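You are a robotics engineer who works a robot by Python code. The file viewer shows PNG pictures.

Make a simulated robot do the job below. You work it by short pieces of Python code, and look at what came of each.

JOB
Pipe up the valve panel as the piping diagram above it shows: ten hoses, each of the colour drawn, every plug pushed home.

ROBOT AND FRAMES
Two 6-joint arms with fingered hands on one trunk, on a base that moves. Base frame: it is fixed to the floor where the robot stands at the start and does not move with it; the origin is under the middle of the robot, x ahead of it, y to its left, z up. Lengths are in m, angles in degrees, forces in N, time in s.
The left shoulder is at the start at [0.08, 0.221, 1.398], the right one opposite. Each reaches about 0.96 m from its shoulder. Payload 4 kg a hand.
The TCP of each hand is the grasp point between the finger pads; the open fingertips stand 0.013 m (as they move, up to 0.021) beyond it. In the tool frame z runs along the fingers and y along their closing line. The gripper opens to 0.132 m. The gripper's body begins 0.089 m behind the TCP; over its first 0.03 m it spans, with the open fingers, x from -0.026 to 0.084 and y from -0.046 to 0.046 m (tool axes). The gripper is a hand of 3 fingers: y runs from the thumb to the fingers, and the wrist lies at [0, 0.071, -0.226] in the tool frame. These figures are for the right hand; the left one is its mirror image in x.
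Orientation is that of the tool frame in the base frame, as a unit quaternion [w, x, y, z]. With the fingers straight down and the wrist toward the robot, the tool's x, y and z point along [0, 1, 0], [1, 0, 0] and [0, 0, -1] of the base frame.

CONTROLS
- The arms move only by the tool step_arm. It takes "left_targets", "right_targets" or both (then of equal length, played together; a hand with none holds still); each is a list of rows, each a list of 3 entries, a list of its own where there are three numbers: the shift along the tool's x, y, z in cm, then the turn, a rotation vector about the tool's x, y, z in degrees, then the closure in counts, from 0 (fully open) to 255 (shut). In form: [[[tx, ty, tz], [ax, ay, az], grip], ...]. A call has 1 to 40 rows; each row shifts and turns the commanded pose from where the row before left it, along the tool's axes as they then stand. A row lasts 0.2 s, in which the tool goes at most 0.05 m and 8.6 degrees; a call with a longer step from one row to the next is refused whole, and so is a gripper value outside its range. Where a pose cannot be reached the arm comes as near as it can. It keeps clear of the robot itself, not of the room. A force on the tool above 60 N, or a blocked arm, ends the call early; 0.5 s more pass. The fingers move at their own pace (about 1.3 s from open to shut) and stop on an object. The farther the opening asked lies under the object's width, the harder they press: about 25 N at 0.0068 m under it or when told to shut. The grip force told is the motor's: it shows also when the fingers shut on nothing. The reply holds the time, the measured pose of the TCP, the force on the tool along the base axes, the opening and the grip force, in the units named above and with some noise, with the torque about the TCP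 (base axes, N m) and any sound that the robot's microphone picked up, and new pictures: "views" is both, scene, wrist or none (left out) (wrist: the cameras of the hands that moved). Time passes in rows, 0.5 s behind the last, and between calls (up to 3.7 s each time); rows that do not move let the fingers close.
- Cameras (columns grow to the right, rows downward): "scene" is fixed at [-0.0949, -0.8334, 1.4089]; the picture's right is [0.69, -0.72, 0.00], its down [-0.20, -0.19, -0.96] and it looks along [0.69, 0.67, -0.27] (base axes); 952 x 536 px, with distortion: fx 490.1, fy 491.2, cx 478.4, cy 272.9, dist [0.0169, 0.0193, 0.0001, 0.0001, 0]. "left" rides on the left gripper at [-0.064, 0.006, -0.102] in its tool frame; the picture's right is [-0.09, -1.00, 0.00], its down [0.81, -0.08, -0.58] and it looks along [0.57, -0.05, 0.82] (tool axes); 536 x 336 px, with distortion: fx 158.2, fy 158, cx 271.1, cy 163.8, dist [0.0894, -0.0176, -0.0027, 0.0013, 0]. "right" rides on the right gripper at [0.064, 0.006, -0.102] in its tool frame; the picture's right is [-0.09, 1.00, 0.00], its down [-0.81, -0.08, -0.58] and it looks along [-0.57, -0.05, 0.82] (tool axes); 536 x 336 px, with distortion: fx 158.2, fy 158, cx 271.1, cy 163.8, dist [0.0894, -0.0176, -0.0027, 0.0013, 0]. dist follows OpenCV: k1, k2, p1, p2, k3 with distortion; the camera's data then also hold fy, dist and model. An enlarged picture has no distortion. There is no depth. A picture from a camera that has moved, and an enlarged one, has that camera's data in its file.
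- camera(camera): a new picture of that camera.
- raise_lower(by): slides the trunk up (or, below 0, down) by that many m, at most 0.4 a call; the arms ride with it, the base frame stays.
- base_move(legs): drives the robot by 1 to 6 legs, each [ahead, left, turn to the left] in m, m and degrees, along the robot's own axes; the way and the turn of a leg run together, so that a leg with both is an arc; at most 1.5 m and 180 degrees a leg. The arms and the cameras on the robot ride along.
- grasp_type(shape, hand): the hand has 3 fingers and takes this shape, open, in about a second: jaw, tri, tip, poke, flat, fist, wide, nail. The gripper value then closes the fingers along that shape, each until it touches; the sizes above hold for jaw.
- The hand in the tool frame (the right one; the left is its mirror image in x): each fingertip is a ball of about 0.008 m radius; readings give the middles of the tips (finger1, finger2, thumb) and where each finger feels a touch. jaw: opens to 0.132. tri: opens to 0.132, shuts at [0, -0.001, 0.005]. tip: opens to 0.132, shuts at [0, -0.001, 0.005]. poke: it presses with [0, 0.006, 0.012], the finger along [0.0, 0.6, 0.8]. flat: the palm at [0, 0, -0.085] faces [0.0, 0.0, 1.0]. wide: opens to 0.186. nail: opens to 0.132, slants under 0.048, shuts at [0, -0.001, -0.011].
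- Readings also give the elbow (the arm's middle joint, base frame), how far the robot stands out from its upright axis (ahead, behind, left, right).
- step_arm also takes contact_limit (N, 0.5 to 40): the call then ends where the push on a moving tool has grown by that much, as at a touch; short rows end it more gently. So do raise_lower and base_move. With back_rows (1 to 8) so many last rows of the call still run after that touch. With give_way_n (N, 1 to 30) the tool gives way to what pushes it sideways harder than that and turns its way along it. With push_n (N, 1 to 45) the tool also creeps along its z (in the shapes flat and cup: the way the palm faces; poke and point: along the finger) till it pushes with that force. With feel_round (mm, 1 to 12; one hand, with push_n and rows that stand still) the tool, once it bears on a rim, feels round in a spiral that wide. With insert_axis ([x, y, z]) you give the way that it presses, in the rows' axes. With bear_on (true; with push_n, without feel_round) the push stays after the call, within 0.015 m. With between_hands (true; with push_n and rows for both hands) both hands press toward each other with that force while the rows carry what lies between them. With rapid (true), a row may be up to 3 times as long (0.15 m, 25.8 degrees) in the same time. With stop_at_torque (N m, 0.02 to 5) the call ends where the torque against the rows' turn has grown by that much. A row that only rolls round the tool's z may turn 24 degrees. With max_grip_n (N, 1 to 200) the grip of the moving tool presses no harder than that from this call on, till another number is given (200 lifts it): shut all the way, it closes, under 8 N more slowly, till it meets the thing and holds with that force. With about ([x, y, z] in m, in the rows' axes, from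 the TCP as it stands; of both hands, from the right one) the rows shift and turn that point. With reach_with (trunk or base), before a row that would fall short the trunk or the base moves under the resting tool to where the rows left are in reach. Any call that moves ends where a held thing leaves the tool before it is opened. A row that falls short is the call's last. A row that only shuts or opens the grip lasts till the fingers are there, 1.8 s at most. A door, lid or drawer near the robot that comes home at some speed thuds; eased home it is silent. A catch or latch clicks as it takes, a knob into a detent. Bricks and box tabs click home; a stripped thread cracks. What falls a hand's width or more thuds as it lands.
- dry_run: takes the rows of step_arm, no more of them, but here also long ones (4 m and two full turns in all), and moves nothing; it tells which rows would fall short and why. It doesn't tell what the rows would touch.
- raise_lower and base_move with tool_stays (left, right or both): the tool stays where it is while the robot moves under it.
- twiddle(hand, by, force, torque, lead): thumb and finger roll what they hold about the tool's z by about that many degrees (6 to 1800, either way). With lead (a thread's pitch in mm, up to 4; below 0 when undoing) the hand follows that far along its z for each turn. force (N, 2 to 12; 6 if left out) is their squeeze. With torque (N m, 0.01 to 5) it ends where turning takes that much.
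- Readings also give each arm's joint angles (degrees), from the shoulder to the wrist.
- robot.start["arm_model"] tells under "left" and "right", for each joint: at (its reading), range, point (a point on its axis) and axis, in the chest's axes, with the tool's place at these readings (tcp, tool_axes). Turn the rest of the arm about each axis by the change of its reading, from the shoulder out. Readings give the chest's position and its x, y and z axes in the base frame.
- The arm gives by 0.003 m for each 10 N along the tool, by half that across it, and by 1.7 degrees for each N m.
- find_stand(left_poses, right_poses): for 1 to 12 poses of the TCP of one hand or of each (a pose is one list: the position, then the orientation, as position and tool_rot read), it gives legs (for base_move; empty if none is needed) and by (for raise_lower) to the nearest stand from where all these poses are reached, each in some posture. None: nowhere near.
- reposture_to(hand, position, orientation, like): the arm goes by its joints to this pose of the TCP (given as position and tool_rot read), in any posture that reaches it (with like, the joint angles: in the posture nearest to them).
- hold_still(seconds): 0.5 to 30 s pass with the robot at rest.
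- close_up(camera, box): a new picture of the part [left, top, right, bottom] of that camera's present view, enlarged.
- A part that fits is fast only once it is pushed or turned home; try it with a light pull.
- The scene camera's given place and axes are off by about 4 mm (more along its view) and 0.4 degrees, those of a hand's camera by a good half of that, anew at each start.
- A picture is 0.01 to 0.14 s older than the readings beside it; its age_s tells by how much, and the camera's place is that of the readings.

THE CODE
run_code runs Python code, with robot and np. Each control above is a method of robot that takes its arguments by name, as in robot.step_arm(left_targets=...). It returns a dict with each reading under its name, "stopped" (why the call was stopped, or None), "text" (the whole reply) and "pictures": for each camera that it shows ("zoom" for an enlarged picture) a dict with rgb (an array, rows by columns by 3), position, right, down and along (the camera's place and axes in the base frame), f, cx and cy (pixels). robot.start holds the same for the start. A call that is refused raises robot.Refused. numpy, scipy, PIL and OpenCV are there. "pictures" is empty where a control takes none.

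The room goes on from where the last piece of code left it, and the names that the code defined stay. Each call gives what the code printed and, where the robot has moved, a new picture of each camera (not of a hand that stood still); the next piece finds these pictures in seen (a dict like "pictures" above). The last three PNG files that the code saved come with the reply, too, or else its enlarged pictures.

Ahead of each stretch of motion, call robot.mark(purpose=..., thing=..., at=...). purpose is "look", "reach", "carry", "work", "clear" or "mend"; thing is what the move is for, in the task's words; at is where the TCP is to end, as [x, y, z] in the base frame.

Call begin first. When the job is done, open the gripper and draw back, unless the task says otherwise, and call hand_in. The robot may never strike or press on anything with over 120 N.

Request:
begin()

```text
The code runs in /workdir/runs/start0.
clock: 0.0
left_position: [0.7286, 0.2209, 0.813]
left_tool_rot: [0.174, 0.685, 0.685, 0.174]
left_contact_force: [-1.4, -0.3, -0.4]
left_moment: [0.02, 0.03, 0.0]
left_finger_gap: 0.132
left_grasp_force: 0.1
left_shape: jaw
left_fingertips: [[-0.0111, 0.0734, 0.0053], [0.0122, 0.0739, 0.0047], [-0.0003, -0.0755, 0.0032]]
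left_joint angles: [0.0, 38.8, 0.0, 43.9, 0.0, -93.9, 0.0]
left_elbow: [0.3447, 0.2203, 1.1276]
right_position: [0.2701, -0.2077, 1.4874]
right_tool_rot: [-0.001, 0.707, 0.707, 0.0]
right_contact_force: [-0.1, 0.0, -0.3]
right_moment: [-0.02, 0.0, -0.02]
right_finger_gap: 0.132
right_grasp_force: 0.1
right_shape: jaw
right_fingertips: [[0.0121, 0.0741, 0.0044], [-0.0126, 0.0735, 0.0057], [0.0003, -0.0751, 0.0028]]
right_joint angles: [-3.0, 83.3, 0.0, 123.7, -2.1, 113.2, 1.5]
right_elbow: [0.4564, -0.202, 1.3922]
trunk travel left (down, up): [-0.65, 0.19]
robot x, y, heading: [0.0016, 0.0022, 0.0]
stands out: [0.807, 0.29, 0.293, 0.296]
chest position: [0.004, 0.0006, 1.3979]
chest axes: [[1.0, 0.0, -0.0034], [0.0, 1.0, -0.0001], [0.0034, 0.0001, 1.0]]
at 0 s; pictures: scene, right, left
```

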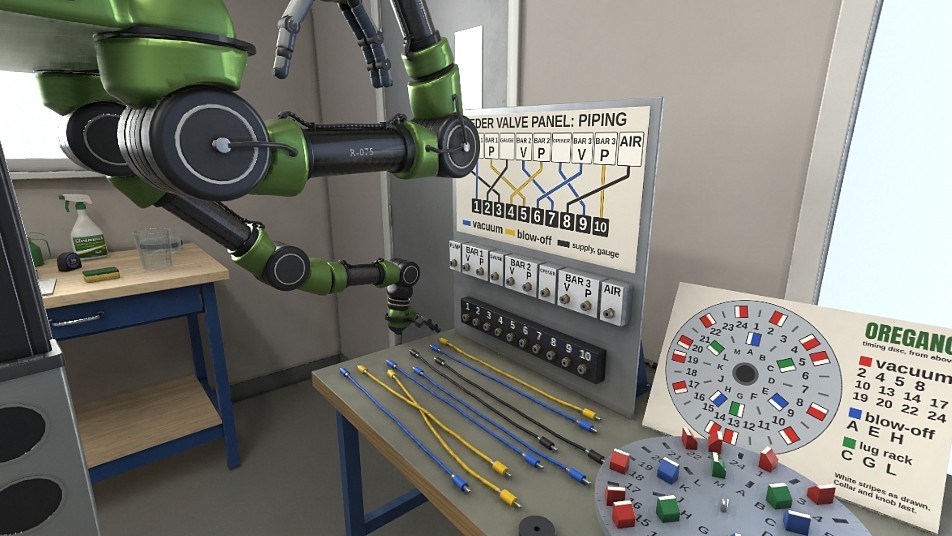

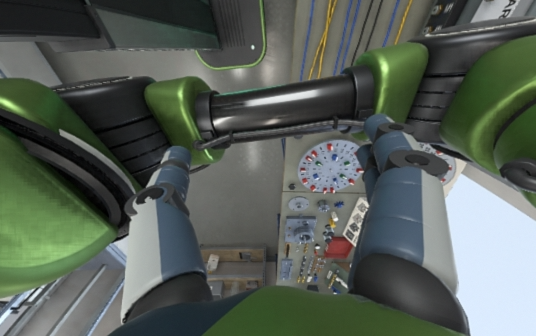

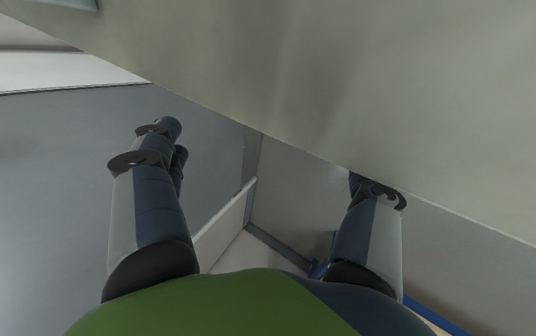

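```python
import json
from PIL import Image
print({k:(v if k not in('pictures',) else None) for k,v in robot.start.items()})
r=robot.close_up(camera='scene',box=[440,90,680,270]); Image.fromarray(r['pictures']['zoom']['rgb']).save('a.png')
z=r['pictures']['zoom']; print({k:v for k,v in z.items() if k!='rgb'}, z['rgb'].shape)
r=robot.close_up(camera='scene',box=[430,230,670,410]); Image.fromarray(r['pictures']['zoom']['rgb']).save('b.png')
r=robot.close_up(camera='scene',box=[310,310,630,536]); Image.fromarray(r['pictures']['zoom']['rgb']).save('c.png')
```

```text
{'stopped': None, 'text': 'clock: 0.0\nleft_position: [0.7286, 0.2209, 0.813]\nleft_tool_rot: [0.174, 0.685, 0.685, 0.174]\nleft_contact_force: [-1.4, -0.3, -0.4]\nleft_moment: [0.02, 0.03, 0.0]\nleft_finger_gap: 0.132\nleft_grasp_force: 0.1\nleft_shape: jaw\nleft_fingertips: [[-0.0111, 0.0734, 0.0053], [0.0122, 0.0739, 0.0047], [-0.0003, -0.0755, 0.0032]]\nleft_joint angles: [0.0, 38.8, 0.0, 43.9, 0.0, -93.9, 0.0]\nleft_elbow: [0.3447, 0.2203, 1.1276]\nright_position: [0.2701, -0.2077, 1.4874]\nright_tool_rot: [-0.001, 0.707, 0.707, 0.0]\nright_contact_force: [-0.1, 0.0, -0.3]\nright_moment: [-0.02, 0.0, -0.02]\nright_finger_gap: 0.132\nright_grasp_force: 0.1\nright_shape: jaw\nright_fingertips: [[0.0121, 0.0741, 0.0044], [-0.0126, 0.0735, 0.0057], [0.0003, -0.0751, 0.0028]]\nright_joint angles: [-3.0, 83.3, 0.0, 123.7, -2.1, 113.2, 1.5]\nright_elbow: [0.4564, -0.202, 1.3922]\ntrunk travel left (down, up): [-0.65, 0.19]\nrobot x, y, heading: [0.0016, 0.0022, 0.0]\nstands out: [0.807, 0.29, 0.293, 0.296]\nchest position: [0.004, 0.0006, 1.3979]\nchest axes: [[1.0, 0.0, -0.0034], [0.0, 1.0, -0.0001], [0.0034, 0.0001, 1.0]]', 'clock': 0.0, 'left_position': [0.7286, 0.2209, 0.813], 'left_tool_rot': [0.174, 0.685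, 0.685, 0.174], 'left_contact_force': [-1.4, -0.3, -0.4], 'left_moment': [0.02, 0.03, 0.0], 'left_finger_gap': 0.132, 'left_grasp_force': 0.1, 'left_shape': 'jaw', 'left_fingertips': [[-0.0111, 0.0734, 0.0053], [0.0122, 0.0739, 0.0047], [-0.0003, -0.0755, 0.0032]], 'left_joint angles': [0.0, 38.8, 0.0, 43.9, 0.0, -93.9, 0.0], 'left_elbow': [0.3447, 0.2203, 1.1276], 'right_position': [0.2701, -0.2077, 1.4874], 'right_tool_rot': [-0.001, 0.707, 0.707, 0.0], 'right_contact_force': [-0.1, 0.0, -0.3], 'right_moment': [-0.02, 0.0, -0.02], 'right_finger_gap': 0.132, 'right_grasp_force': 0.1, 'right_shape': 'jaw', 'right_fingertips': [[0.0121, 0.0741, 0.0044], [-0.0126, 0.0735, 0.0057], [0.0003, -0.0751, 0.0028]], 'right_joint angles': [-3.0, 83.3, 0.0, 123.7, -2.1, 113.2, 1.5], 'right_elbow': [0.4564, -0.202, 1.3922], 'trunk travel left (down, up)': [-0.65, 0.19], 'robot x, y, heading': [0.0016, 0.0022, 0.0], 'stands out': [0.807, 0.29, 0.293, 0.296], 'chest position': [0.004, 0.0006, 1.3979], 'chest axes': [[1.0, 0.0, -0.0034], [0.0, 1.0, -0.0001], [0.0034, 0.0001, 1.0]], 'pictures': None, 'arm_model': {'left': {'at': [0.0, 38.81, 0.0, 43.86, 0.0, -93.9, 0.0], 'range': [[-107.0, 107.0], [-66.0, 124.0], [0.0, 0.0], [2.0, 147.0], [-164.0, 164.0], [-115.0, 115.0], [-172.0, 172.0]], 'point': [[0.0749, 0.2207, 0.104], [0.0753, 0.2207, 0.0004], [0.1461, 0.2207, -0.087], [0.3408, 0.2208, -0.2671], [0.4447, 0.2207, -0.3183], [0.6754, 0.2207, -0.3472], [0.662, 0.2207, -0.4159]], 'axis': [[-0.0034, -0.0001, 1.0], [0.0, -1.0, -0.0001], [0.0, 0.0, 0.0], [0.0, -1.0, -0.0001], [-0.9923, 0.0, 0.1242], [-0.0001, -1.0, -0.0001], [0.1913, -0.0001, 0.9815]], 'slides': [False, False, False, False, False, False, False], 'tcp': [0.7228, 0.2208, -0.5788], 'tool_axes': [[0.0001, 1.0, 0.0001], [0.8749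, -0.0001, 0.4844], [0.4844, 0.0001, -0.8749]]}, 'right': {'at': [-2.96, 83.32, 0.0, 123.67, -2.06, 113.16, 1.46], 'range': [[-107.0, 107.0], [-66.0, 124.0], [0.0, 0.0], [2.0, 147.0], [-164.0, 164.0], [-115.0, 115.0], [-172.0, 172.0]], 'point': [[0.0749, -0.2209, 0.104], [0.0753, -0.2209, 0.0004], [0.1869, -0.2151, -0.0123], [0.4516, -0.2015, -0.0043], [0.4354, -0.2023, 0.1104], [0.3293, -0.2078, 0.3173], [0.2846, -0.2077, 0.2634]], 'axis': [[0.0034, 0.0001, -1.0], [0.0516, -0.9987, 0.0001], [0.0, 0.0, 0.0], [0.0516, -0.9987, 0.0001], [-0.4563, -0.0235, 0.8895], [0.0196, -0.9997, -0.0163], [-0.6384, 0.0001, -0.7697]], 'slides': [False, False, False, False, False, False, False], 'tcp': [0.2599, -0.2077, 0.0913], 'tool_axes': [[0.0, 1.0, 0.0001], [1.0, 0.0, 0.0057], [0.0057, 0.0001, -1.0]]}}}
{'position': array([-0.0949, -0.8334,  1.4089]), 'right': array([ 0.6927, -0.7212,  0.    ]), 'down': array([-0.1951, -0.1874, -0.9627]), 'along': array([ 0.6943,  0.6669, -0.2706]), 'f': 1468.8, 'cx': 232.4, 'cy': 545.3, 'age_s': 0.105} (537, 952, 3)
at 0 s; pictures: a.png, b.png, c.png
```

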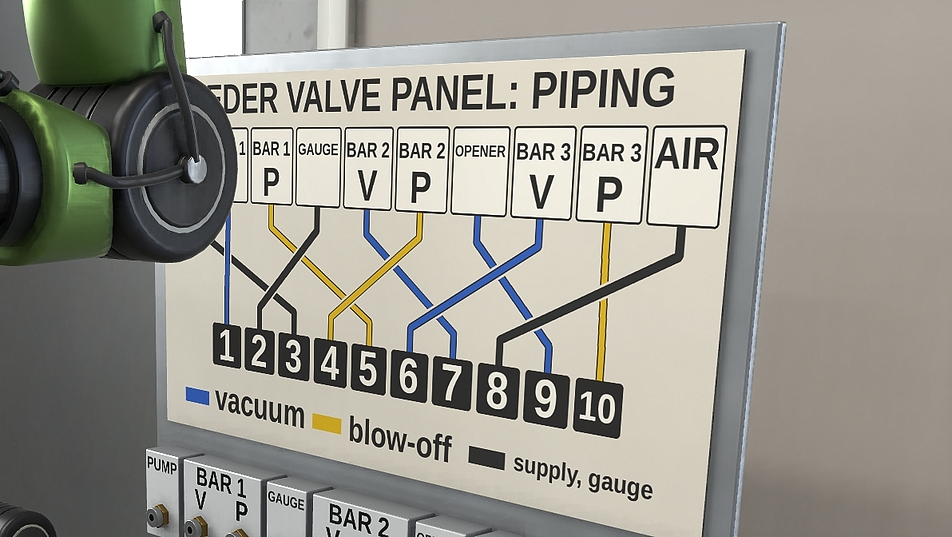

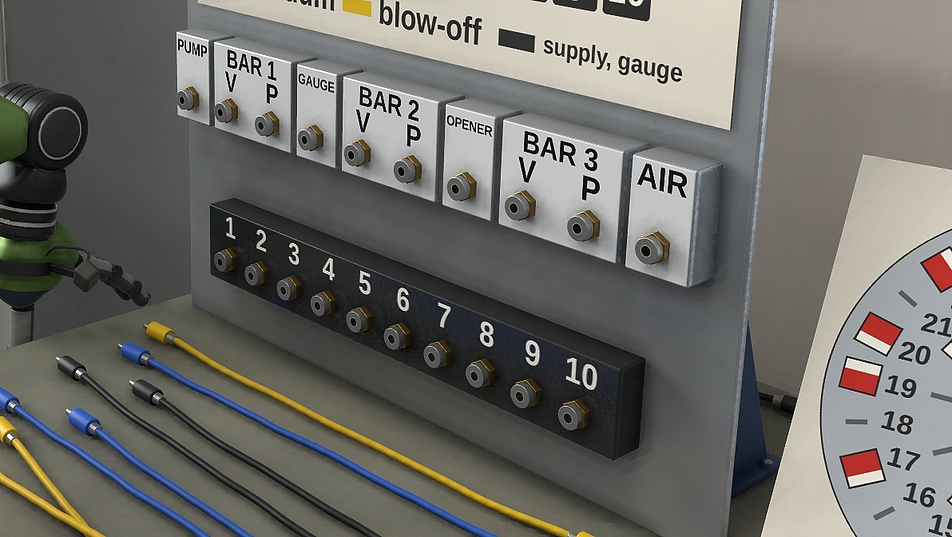

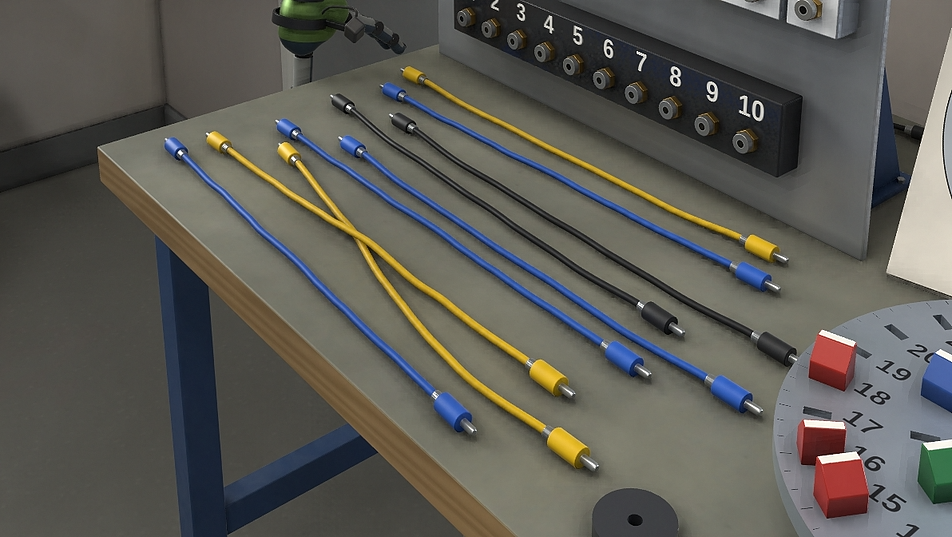

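```python
def zoom(cam,box,name=None):
    r=robot.close_up(camera=cam,box=box); z=r['pictures']['zoom']
    if name: Image.fromarray(z['rgb']).save(name)
    return z
z1=zoom('scene',[600,340,720,430],'a.png')
z2=zoom('right',[270,0,536,170],'b.png')
z3=zoom('right',[260,130,420,300],'c.png')
print(robot.start['pictures'].keys())
for k,v in robot.start['pictures'].items(): print(k,{a:b for a,b in v.items() if a!='rgb'})
```

```text
dict_keys(['scene', 'right', 'left'])
scene {'position': array([-0.0949, -0.8334,  1.4089]), 'right': array([ 0.6927, -0.7212,  0.    ]), 'down': array([-0.1951, -0.1874, -0.9627]), 'along': array([ 0.6943,  0.6669, -0.2706]), 'f': 490.1, 'cx': 478.4, 'cy': 272.9, 'fy': 491.2, 'dist': array([0.0169, 0.0193, 0.0001, 0.0001, 0.    ]), 'model': 'radial', 'age_s': 0.105}
right {'position': array([ 0.2754, -0.1436,  1.5878]), 'right': array([ 9.958e-01, -9.210e-02, -1.000e-04]), 'down': array([-0.0753, -0.8152,  0.5743]), 'along': array([-0.053 , -0.5719, -0.8187]), 'f': 158.2, 'cx': 271.1, 'cy': 163.8, 'fy': 158.0, 'dist': array([ 0.0894, -0.0176, -0.0027,  0.0013,  0.    ]), 'model': 'radial', 'age_s': 0.035}
left {'position': array([0.684 , 0.1584, 0.9065]), 'right': array([-0.8745, -0.0924, -0.4762]), 'down': array([-0.341 ,  0.8153,  0.4679]), 'along': array([ 0.3451,  0.5716, -0.7444]), 'f': 158.2, 'cx': 271.1, 'cy': 163.8, 'fy': 158.0, 'dist': array([ 0.0894, -0.0176, -0.0027,  0.0013,  0.    ]), 'model': 'radial', 'age_s': 0.02}
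at 0 s; pictures: a.png, b.png, c.png
```

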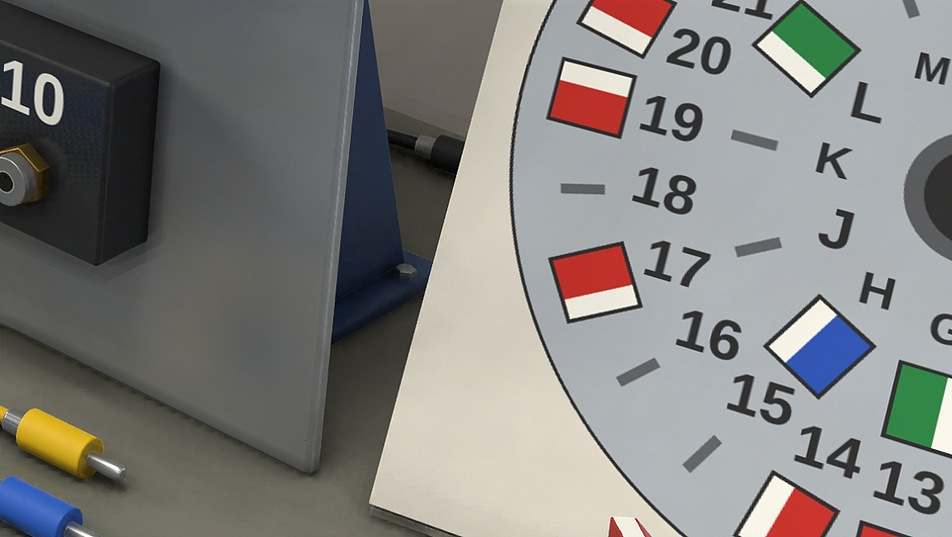

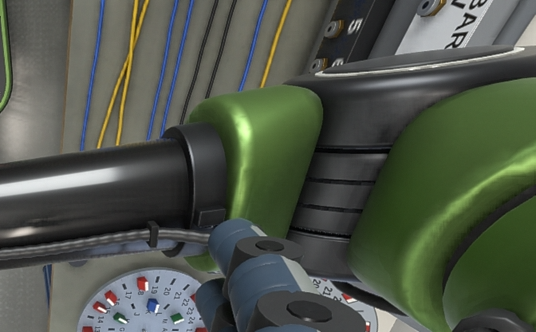

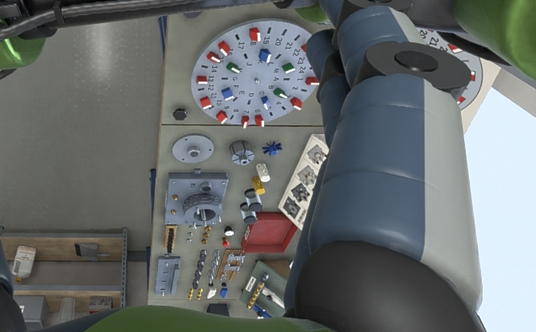

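```python
import cv2
from scipy.spatial.transform import Rotation as Rot
np.set_printoptions(precision=4,suppress=True,linewidth=160)
def Kof(p): return np.array([[p['f'],0,p['cx']],[0,p.get('fy',p['f']),p['cy']],[0,0,1.]])
def Rof(p): return np.array([p['right'],p['down'],p['along']])
def ray(p,uv):
    d=np.array(p.get('dist',np.zeros(5)),float)
    x=cv2.undistortPointsIter(np.array([[uv]],float),Kof(p),d,None,None,(3,100,1e-10))[0,0]
    v=Rof(p).T@np.array([x[0],x[1],1.]); return np.array(p['position'],float),v/np.linalg.norm(v)
def proj(p,X):
    X=np.atleast_2d(X).astype(float); c=(X-p['position'])@Rof(p).T
    uv,_=cv2.projectPoints(c,np.zeros(3),np.zeros(3),Kof(p),np.array(p.get('dist',np.zeros(5)),float))
    return uv[:,0].squeeze()
def onplane(p,uv,ax,val):
    o,v=ray(p,uv); t=(val-o[ax])/v[ax]; return o+t*v
def tri(*obs):
    A=np.zeros((3,3));b=np.zeros(3);rs=[ray(p,uv) for p,uv in obs]
    for o,v in rs:
        M=np.eye(3)-np.outer(v,v);A+=M;b+=M@o
    X=np.linalg.solve(A,b)
    return X,[round(float(np.linalg.norm(np.cross(X-o,v))),4) for o,v in rs]
def save(z,name,scale=1):
    im=Image.fromarray(z['rgb'])
    if scale!=1: im=im.resize((int(im.width*scale),int(im.height*scale)),Image.LANCZOS)
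    im.save(name)
zr1=zoom('right',[400,0,536,85]); save(zr1,'a.png',2)
zr2=zoom('right',[280,130,380,200]); save(zr2,'b.png',2)
zs1=zoom('scene',[570,410,810,536],'c.png')
for z in (zr1,zr2,zs1): print({a:b for a,b in z.items() if a!='rgb'})
```

```text
{'position': array([ 0.2754, -0.1436,  1.5878]), 'right': array([ 0.9958, -0.0921, -0.0001]), 'down': array([-0.0753, -0.8152,  0.5743]), 'along': array([-0.053 , -0.5719, -0.8187]), 'f': 662.8, 'cx': -472.9, 'cy': 623.2, 'age_s': 0.035}
{'position': array([ 0.2754, -0.1436,  1.5878]), 'right': array([ 0.9958, -0.0921, -0.0001]), 'down': array([-0.0753, -0.8152,  0.5743]), 'along': array([-0.053 , -0.5719, -0.8187]), 'f': 753.0, 'cx': -2.7, 'cy': 159.8, 'age_s': 0.035}
{'position': array([-0.0949, -0.8334,  1.4089]), 'right': array([ 0.6927, -0.7212,  0.    ]), 'down': array([-0.1951, -0.1874, -0.9627]), 'along': array([ 0.6943,  0.6669, -0.2706]), 'f': 1976.8, 'cx': -366.6, 'cy': -529.0, 'age_s': 0.105}
at 0 s; pictures: a.png, b.png, c.png
```

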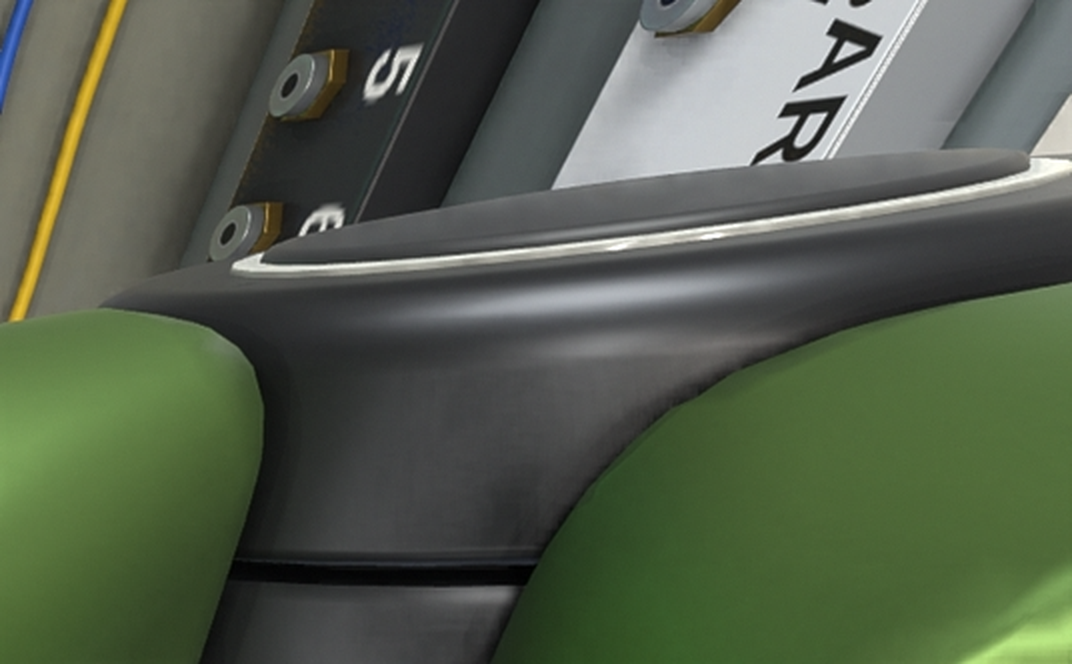

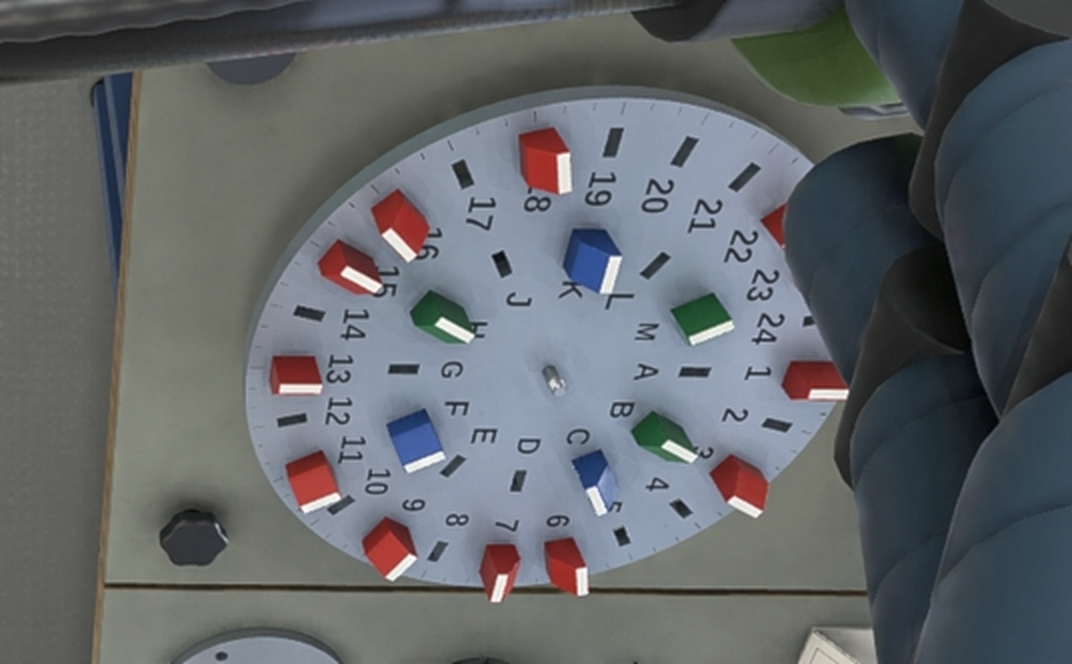

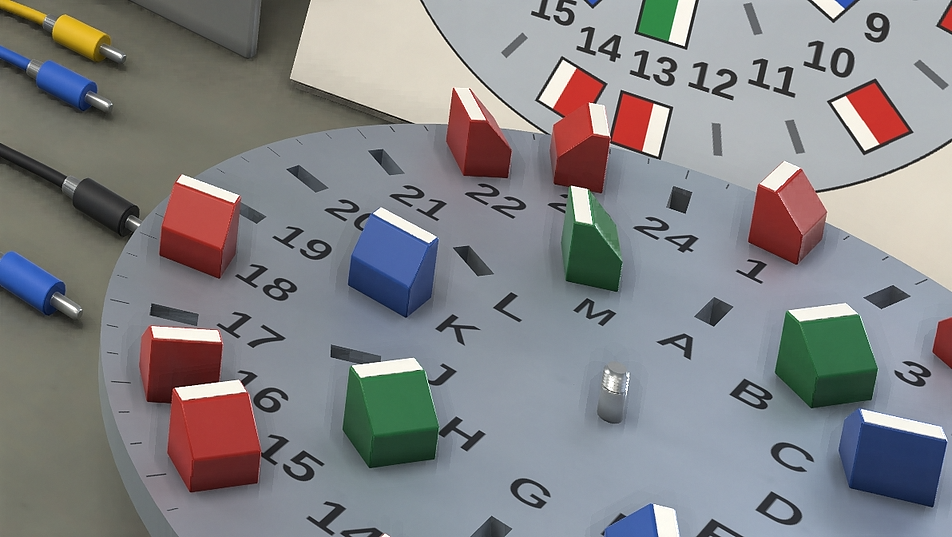

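```python
zsA=zoom('scene',[445,250,545,350],'a.png')
zsB=zoom('scene',[525,280,625,385],'b.png')
zsC=zoom('scene',[305,330,465,420],'c.png')
for z in (zsA,zsB,zsC): print({a:b for a,b in z.items() if a in('f','cx','cy')})
```

```text
{'f': 2636.7, 'cx': 386.6, 'cy': 122.9}
{'f': 2512.7, 'cx': -18.5, 'cy': -36.1}
{'f': 2924.6, 'cx': 1031.9, 'cy': -338.4}
at 0 s; pictures: a.png, b.png, c.png
```

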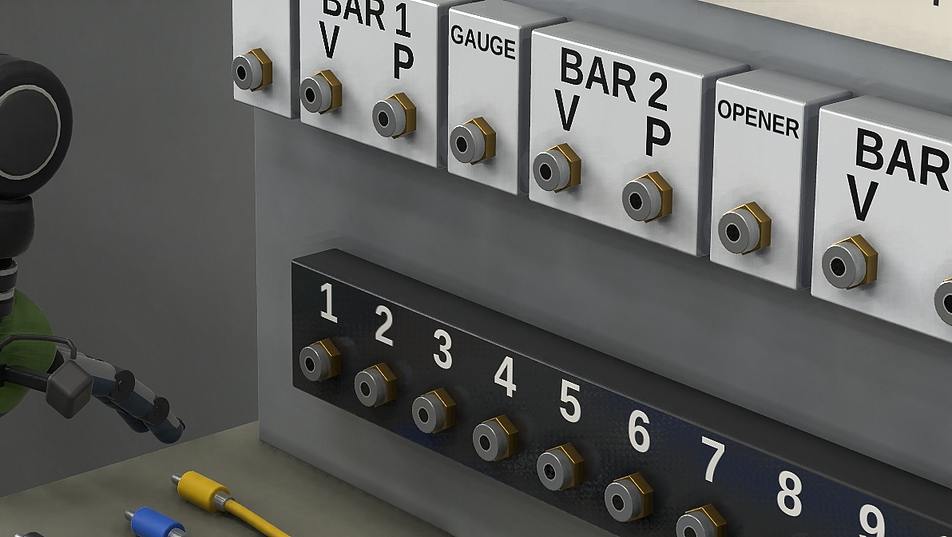

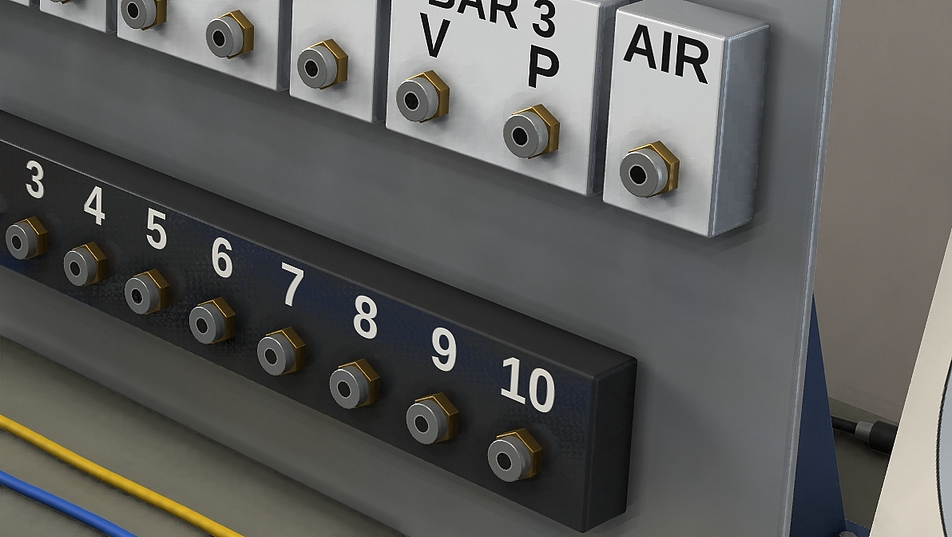

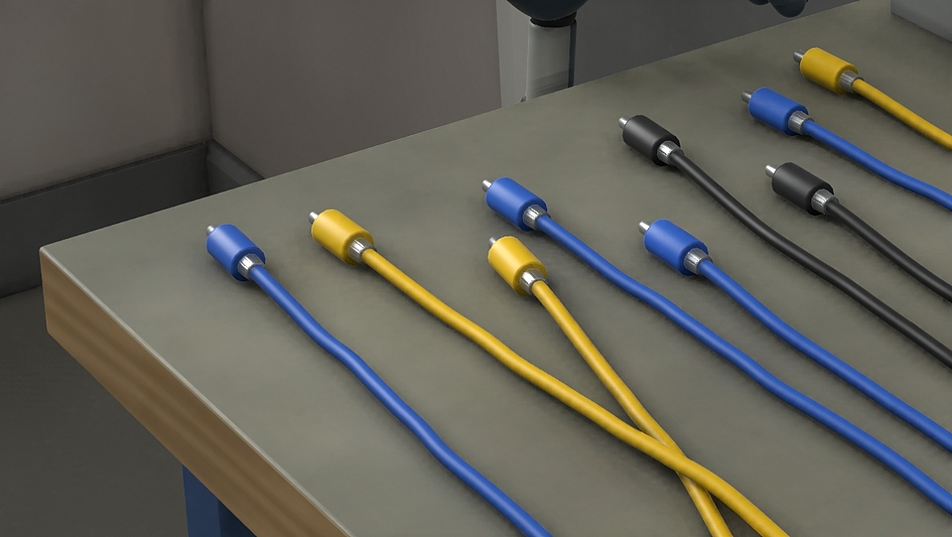

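```python
S0=robot.start['pictures']['scene']; R0=robot.start['pictures']['right']; L0=robot.start['pictures']['left']
print('s5',tri((zsA,(550,472)),(zr1,(290/2,86/2))))
print('s6',tri((zsA,(618,502)),(zr1,(228/2,233/2))))
print('pin',tri((zs1,(615,372)),(zr2,(558/2,387/2))))
print('slotA',tri((zs1,(714,310)),(zr2,(694/2,372/2))))
print('slot20',tri((zs1,(307,178)),(zr2,(685/2,151/2))))
print('slot17',tri((zs1,(174,314)),(zr2,(462/2,174/2))))
zl=zoom('left',[0,0,134,84]); save(zl,'a.png',2)
zl2=zoom('left',[0,0,536,336]); save(zl2,'b.png',2)
print({a:b for a,b in zl.items() if a in('f','cx','cy')})
print({a:b for a,b in zl2.items() if a in('f','cx','cy')})
```

```text
s5 (array([ 0.7485, -0.1187,  0.9319]), [0.0057, 0.0057])
s6 (array([ 0.7434, -0.1624,  0.9322]), [0.0057, 0.0057])
pin (array([ 0.5412, -0.6813,  0.9294]), [0.0039, 0.0039])
slotA (array([ 0.6228, -0.6911,  0.9126]), [0.0038, 0.0038])
slot20 (array([ 0.594 , -0.5469,  0.9125]), [0.004, 0.004])
slot17 (array([ 0.4819, -0.5492,  0.9137]), [0.0041, 0.0041])
{'f': 673.5, 'cx': 1058.1, 'cy': 633.5}
{'f': 167.0, 'cx': 273.3, 'cy': 160.9}
at 0 s; pictures: a.png, b.png
```

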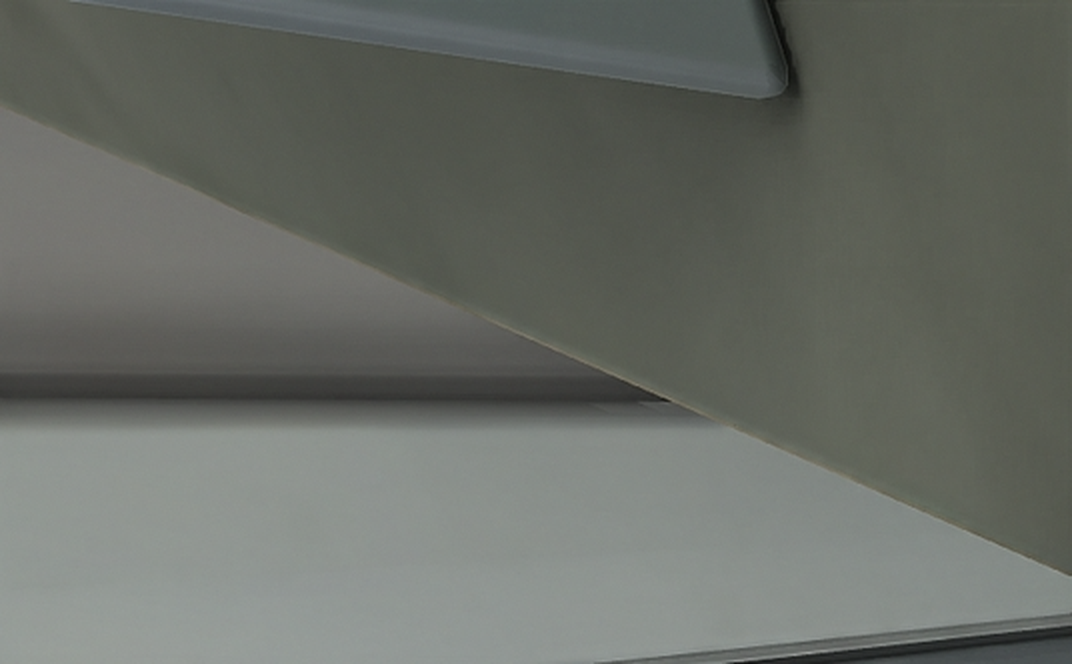

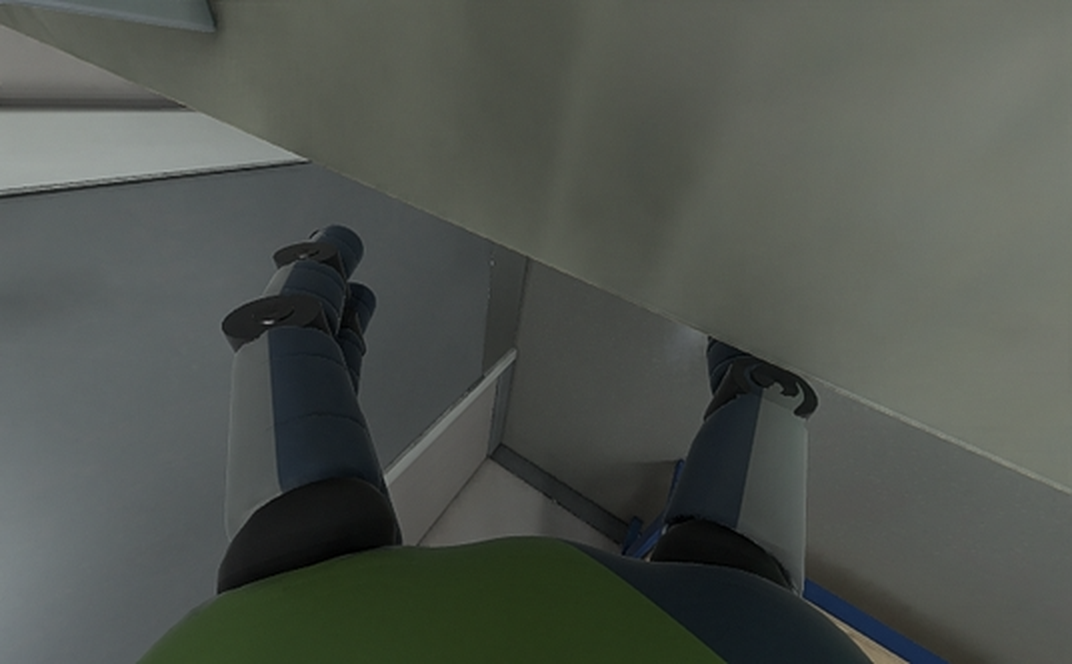

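```python
print('panel corner',tri((zsA,(260,440)),(zl,(780/2,93/2))))
for zt in (0.83,0.84,0.85,0.86):
    print(zt,'corner',onplane(zsA,(260,440),2,zt),onplane(zs1,(250,57),2,zt),'tablecorner',onplane(zsC,(41,249),2,zt),'tbl edge',onplane(zsC,(860,2),2,zt), 'left cam edge',onplane(zl2,(305/2,160/2),2,zt),onplane(zl2,(1070/2,492/2),2,zt))
low={1:(zsA,(310,363)),2:(zsA,(365,388)),3:(zsA,(423,414)),4:(zsA,(485,442)),5:(zsA,(550,472)),6:(zsA,(618,502)),7:(zsB,(271,357)),8:(zsB,(343,390)),9:(zsB,(421,424)),10:(zsB,(504,461))}
up={'PUMP':(zsA,(242,73)),'B1V':(zsA,(310,95)),'B1P':(zsA,(384,119)),'GAUGE':(zsA,(462,144)),'B2V':(zsA,(545,172)),'B2P':(zsA,(636,201)),'OPEN':(zsA,(733,233)),'B3V':(zsB,(412,101)),'B3P':(zsB,(520,136)),'AIR':(zsB,(638,174))}
for k,(p,uv) in low.items(): print(k,onplane(p,uv,2,0.932))
for k,(p,uv) in up.items(): print(k,onplane(p,uv,0,0.745))
```

```text
panel corner (array([0.8315, 0.1542, 0.8437]), [0.0033, 0.0033])
0.83 corner [0.8604 0.1839 0.83  ] [ 0.7928 -0.4311  0.83  ] tablecorner [0.4297 0.2567 0.83  ] tbl edge [0.8595 0.2067 0.83  ] left cam edge [0.8235 0.1881 0.83  ] [0.6107 0.2099 0.83  ]
0.84 corner [0.8439 0.1663 0.84  ] [ 0.7774 -0.438   0.84  ] tablecorner [0.4206 0.2378 0.84  ] tbl edge [0.843  0.1887 0.84  ] left cam edge [0.8053 0.1842 0.84  ] [0.6203 0.2031 0.84  ]
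0.85 corner [0.8274 0.1488 0.85  ] [ 0.7621 -0.445   0.85  ] tablecorner [0.4116 0.219  0.85  ] tbl edge [0.8266 0.1707 0.85  ] left cam edge [0.7871 0.1804 0.85  ] [0.6299 0.1964 0.85  ]
0.86 corner [0.8109 0.1312 0.86  ] [ 0.7468 -0.4519  0.86  ] tablecorner [0.4025 0.2002 0.86  ] tbl edge [0.8101 0.1528 0.86  ] left cam edge [0.7688 0.1765 0.86  ] [0.6395 0.1897 0.86  ]
1 [0.7789 0.0595 0.932 ]
2 [0.7735 0.0155 0.932 ]
3 [ 0.7685 -0.0283  0.932 ]
4 [ 0.7632 -0.0729  0.932 ]
5 [ 0.7574 -0.1177  0.932 ]
6 [ 0.7528 -0.161   0.932 ]
7 [ 0.747  -0.2056  0.932 ]
8 [ 0.7415 -0.2493  0.932 ]
9 [ 0.7372 -0.2929  0.932 ]
10 [ 0.7323 -0.3371  0.932 ]
PUMP [0.745  0.0701 1.0877]
B1V [0.745  0.0234 1.0855]
B1P [ 0.745  -0.025   1.0831]
GAUGE [ 0.745  -0.0734  1.0809]
B2V [ 0.745  -0.1222  1.078 ]
B2P [ 0.745  -0.1727  1.0757]
OPEN [ 0.745  -0.2235  1.073 ]
B3V [ 0.745  -0.2753  1.0706]
B3P [ 0.745  -0.3276  1.0681]
AIR [ 0.745  -0.3809  1.0656]
at 0 s; pictures: none, as the robot has not moved
```

```python
print('hidden ferrule',onplane(z1,(423,148),2,0.854), onplane(z1,(388,137),2,0.85))
print('table back edge',onplane(z1,(400,116),2,0.845),onplane(z1,(465,137),2,0.845))
print('bracket',onplane(z1,(432,262),2,0.85),onplane(z1,(332,340),2,0.845))
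for n,uv in dict(benchleg=(233,467),wallcorner=(340,362),wallL=(240,397),tableleg=(360,530),base=(100,530),leg2=(213,425)).items(): print(n,onplane(S0,uv,2,0.0))
print('bench top corner', onplane(S0,(233,275),2,0.85))
print('sign',onplane(z1,(370,512),2,0.845))
print('disc edge',onplane(zs1,(100,320),2,0.912),onplane(zs1,(170,195),2,0.912),onplane(zs1,(400,125),2,0.912))
zsD=zoom('scene',[440,425,600,515],'a.png')
zsE=zoom('scene',[520,395,640,490],'b.png')
zsF=zoom('scene',[0,150,480,536],'c.png')
for z in (zsD,zsE): print({a:b for a,b in z.items() if a in('f','cx','cy')})
```

```text
hidden ferrule [ 1.016  -0.3659  0.854 ] [ 1.0236 -0.347   0.85  ]
table back edge [ 1.0567 -0.337   0.845 ] [ 1.0566 -0.3666  0.845 ]
bracket [ 0.9318 -0.4095  0.85  ] [ 0.8577 -0.4055  0.845 ]
benchleg [0.5025 1.237  0.    ]
wallcorner [1.374 1.815 0.   ]
wallL [0.7595 1.8304 0.    ]
tableleg [0.6855 0.5241 0.    ]
base [0.0422 1.228  0.    ]
leg2 [0.5592 1.6472 0.    ]
bench top corner [0.6141 1.253  0.85  ]
sign [ 0.7608 -0.4681  0.845 ]
disc edge [ 0.4673 -0.5311  0.912 ] [ 0.5517 -0.5125  0.912 ] [ 0.6629 -0.5591  0.912 ]
{'f': 2926.1, 'cx': 228.5, 'cy': -900.5}
{'f': 2790.4, 'cx': -100.3, 'cy': -691.3}
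at 0 s; pictures: a.png, b.png, c.png
```

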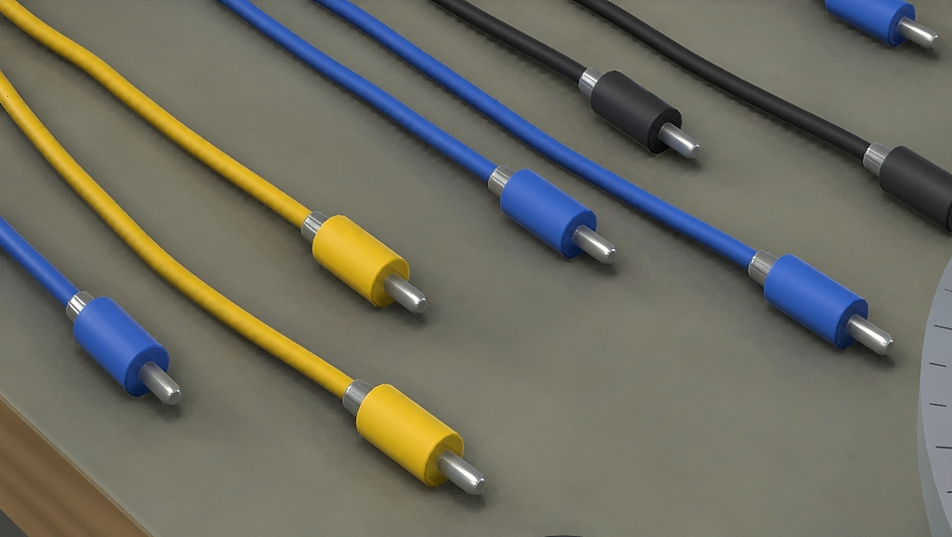

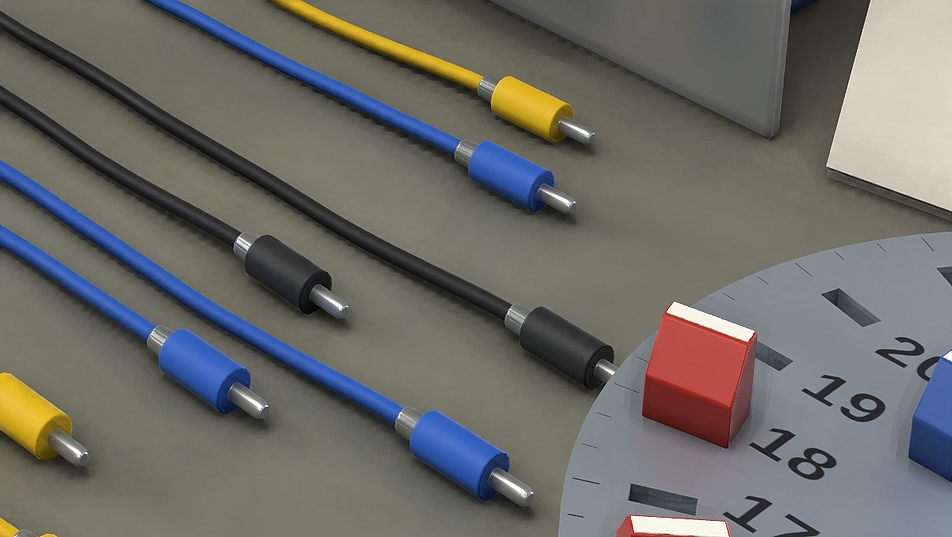

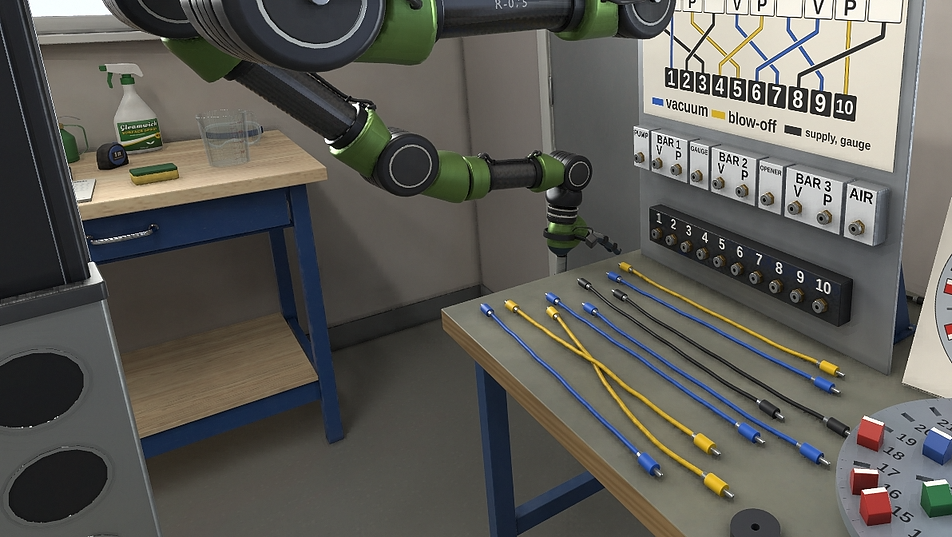

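```python
ZT=0.845; ZP=ZT+0.009
# right ends: (ferrule centre, pin base, pin tip)
Rr={'Y1':(zsE,(487,89),(562,124),(591,137)),'B1':(zsE,(464,153),(543,192),(573,207)),'K1':(zsE,(516,318),(598,366),None),'K2':(zsE,(243,245),(315,293),(345,312)),
'B2':(zsE,(406,421),(496,478),(529,499)),'B3':(zsE,(158,340),(235,392),(265,413)),'Y2':(zsD,(314,226),(392,283),(422,306)),'Y3':(zsD,(356,396),(446,461),(479,486)),'B4':(zsD,(79,306),(148,371),(175,397))}
Ll={'Y1':((849,80),(828,68),(797,56)),'B1':((798,121),(777,109),(745,96)),'K1':((822,200),(802,186),(770,170)),'K2':((668,153),(649,138),(622,123)),'B2':((695,260),(675,246),(642,226)),'B3':((535,216),(515,202),(486,185)),'Y3':((533,280),(516,264),(493,241)),'Y2':((359,249),(340,235),(313,217)),'B4':((250,266),(235,250),(211,231))}
H0={}
for k,(p,f,b,t) in Rr.items():
    F=onplane(p,f,2,ZP);B=onplane(p,b,2,ZP);T=onplane(p,t,2,ZP) if t else B+(B-F)*0.5
    d=(T-F)/np.linalg.norm(T-F)
    lf,lc,lt=[onplane(zsC,u,2,ZP) for u in Ll[k]]
    dl=(lt-lf)/np.linalg.norm(lt-lf)
    H0[k]=dict(rc=B-d*0.015,rd=d,lc=lc,ld=dl)
    print(k,'R',B-d*0.015,'ang %.1f'%np.degrees(np.arctan2(d[1],d[0])),'fer-base %.4f pin %.4f'%(np.linalg.norm(B-F),np.linalg.norm(T-B)),'| L',lc,'ang %.1f'%np.degrees(np.arctan2(dl[1],dl[0])),'len %.3f'%np.linalg.norm(lc-B+d*0.015))
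print('diam', 62/2926*np.linalg.norm(H0['Y3']['rc']-S0['position'])*0.93)
AM=robot.start['arm_model']
def fk(hand,q,chest=None,full=False):
    m=AM[hand]; R=np.eye(3); t=np.zeros(3); pts=[];axs=[]
    for i in range(7):
        p=np.array(m['point'][i]); a=np.array(m['axis'][i])
        pts.append(R@p+t); axs.append(R@a)
        if np.linalg.norm(a)<0.5: continue
        Ri=Rot.from_rotvec(a/np.linalg.norm(a)*np.radians(q[i]-m['at'][i])).as_matrix()
        t=t+R@(p-Ri@p); R=R@Ri
    P=R@np.array(m['tcp'])+t; T=R@np.array(m['tool_axes']).T
    if chest is not None:
        cp,cR=chest; P=cp+cR@P; T=cR@T; pts=[cp+cR@x for x in pts]; axs=[cR@x for x in axs]
    return (P,T,np.array(pts),np.array(axs)) if full else (P,T)
def chest_of(r): return np.array(r['chest position']),np.array(r['chest axes']).T
def Rq(q): return Rot.from_quat([q[1],q[2],q[3],q[0]]).as_matrix()
def qR(R):
    x=Rot.from_matrix(R).as_quat(); return [float(x[3]),float(x[0]),float(x[1]),float(x[2])]
st=robot.start
for h in('left','right'):
    print(h,fk(h,st[h+'_joint angles'],chest_of(st))[0],st[h+'_position'])
    print(fk(h,[0,90,0,0,0,0,0],None,True))
```

```text
Y1 R [ 0.7117 -0.375   0.854 ] ang -92.1 fer-base 0.0323 pin 0.0119 | L [0.7544 0.115  0.854 ] ang 87.2 len 0.492
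B1 R [ 0.67   -0.3928  0.854 ] ang -92.9 fer-base 0.0330 pin 0.0122 | L [0.7073 0.0976 0.854 ] ang 88.0 len 0.492
K1 R [ 0.5999 -0.4557  0.854 ] ang -96.0 fer-base 0.0318 pin 0.0159 | L [0.6624 0.0305 0.854 ] ang 84.1 len 0.490
K2 R [ 0.5698 -0.3698  0.854 ] ang -98.0 fer-base 0.0333 pin 0.0130 | L [0.6475 0.1154 0.854 ] ang 81.9 len 0.491
B2 R [ 0.5327 -0.461   0.854 ] ang -95.6 fer-base 0.0339 pin 0.0120 | L [0.5892 0.0265 0.854 ] ang 83.9 len 0.491
B3 R [ 0.5112 -0.3815  0.854 ] ang -96.5 fer-base 0.0334 pin 0.0128 | L [0.5681 0.1066 0.854 ] ang 85.2 len 0.491
Y2 R [ 0.4567 -0.3554  0.854 ] ang -96.2 fer-base 0.0335 pin 0.0127 | L [0.4996 0.134  0.854 ] ang 85.5 len 0.491
Y3 R [ 0.4119 -0.4121  0.854 ] ang -93.8 fer-base 0.0335 pin 0.0121 | L [0.5346 0.0607 0.854 ] ang 76.9 len 0.488
B4 R [ 0.3831 -0.331   0.854 ] ang -99.2 fer-base 0.0336 pin 0.0128 | L [0.4624 0.1535 0.854 ] ang 81.8 len 0.491
diam 0.016977588210135626
left [0.7249 0.2213 0.8168] [0.7286, 0.2209, 0.813]
(array([1.0102, 0.2207, 0.0945]), array([[ 0.0001, -0.6455,  0.7638],
       [ 1.    ,  0.    , -0.0001],
       [ 0.0001,  0.7638,  0.6455]]), array([[0.0749, 0.2207, 0.104 ],
       [0.0753, 0.2207, 0.0004],
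       [0.1878, 0.2207, 0.0008],
       [0.4501, 0.2208, 0.0396],
       [0.5597, 0.2207, 0.0021],
       [0.7922, 0.2207, 0.0029],
       [0.8622, 0.2206, 0.0031]]), array([[-0.0034, -0.0001,  1.    ],
       [ 0.    , -1.    , -0.0001],
       [ 0.    ,  0.    ,  0.    ],
       [-0.    , -1.    , -0.0001],
       [-1.    ,  0.    , -0.0034],
       [-0.0001, -1.    , -0.0001],
       [-1.    ,  0.0001, -0.0035]]))
right [ 0.2643 -0.2069  1.4881] [0.2701, -0.2077, 1.4874]
(array([ 1.0102, -0.2209,  0.0944]), array([[-0.    , -0.6455,  0.7638],
       [ 1.    , -0.    ,  0.    ],
       [ 0.    ,  0.7638,  0.6455]]), array([[ 0.0749, -0.2209,  0.104 ],
       [ 0.0753, -0.2209,  0.0004],
       [ 0.1878, -0.2209,  0.0008],
       [ 0.4501, -0.221 ,  0.0396],
       [ 0.5597, -0.2209,  0.002 ],
       [ 0.7922, -0.221 ,  0.0027],
       [ 0.8623, -0.2209,  0.003 ]]), array([[ 0.0034,  0.0001, -1.    ],
       [-0.    , -1.    , -0.0001],
       [ 0.    ,  0.    ,  0.    ],
       [-0.    , -1.    , -0.0001],
       [ 1.    , -0.0001,  0.0035],
       [-0.    , -1.    , -0.0001],
       [ 1.    ,  0.0001,  0.0035]]))
at 0 s; pictures: none, as the robot has not moved
```

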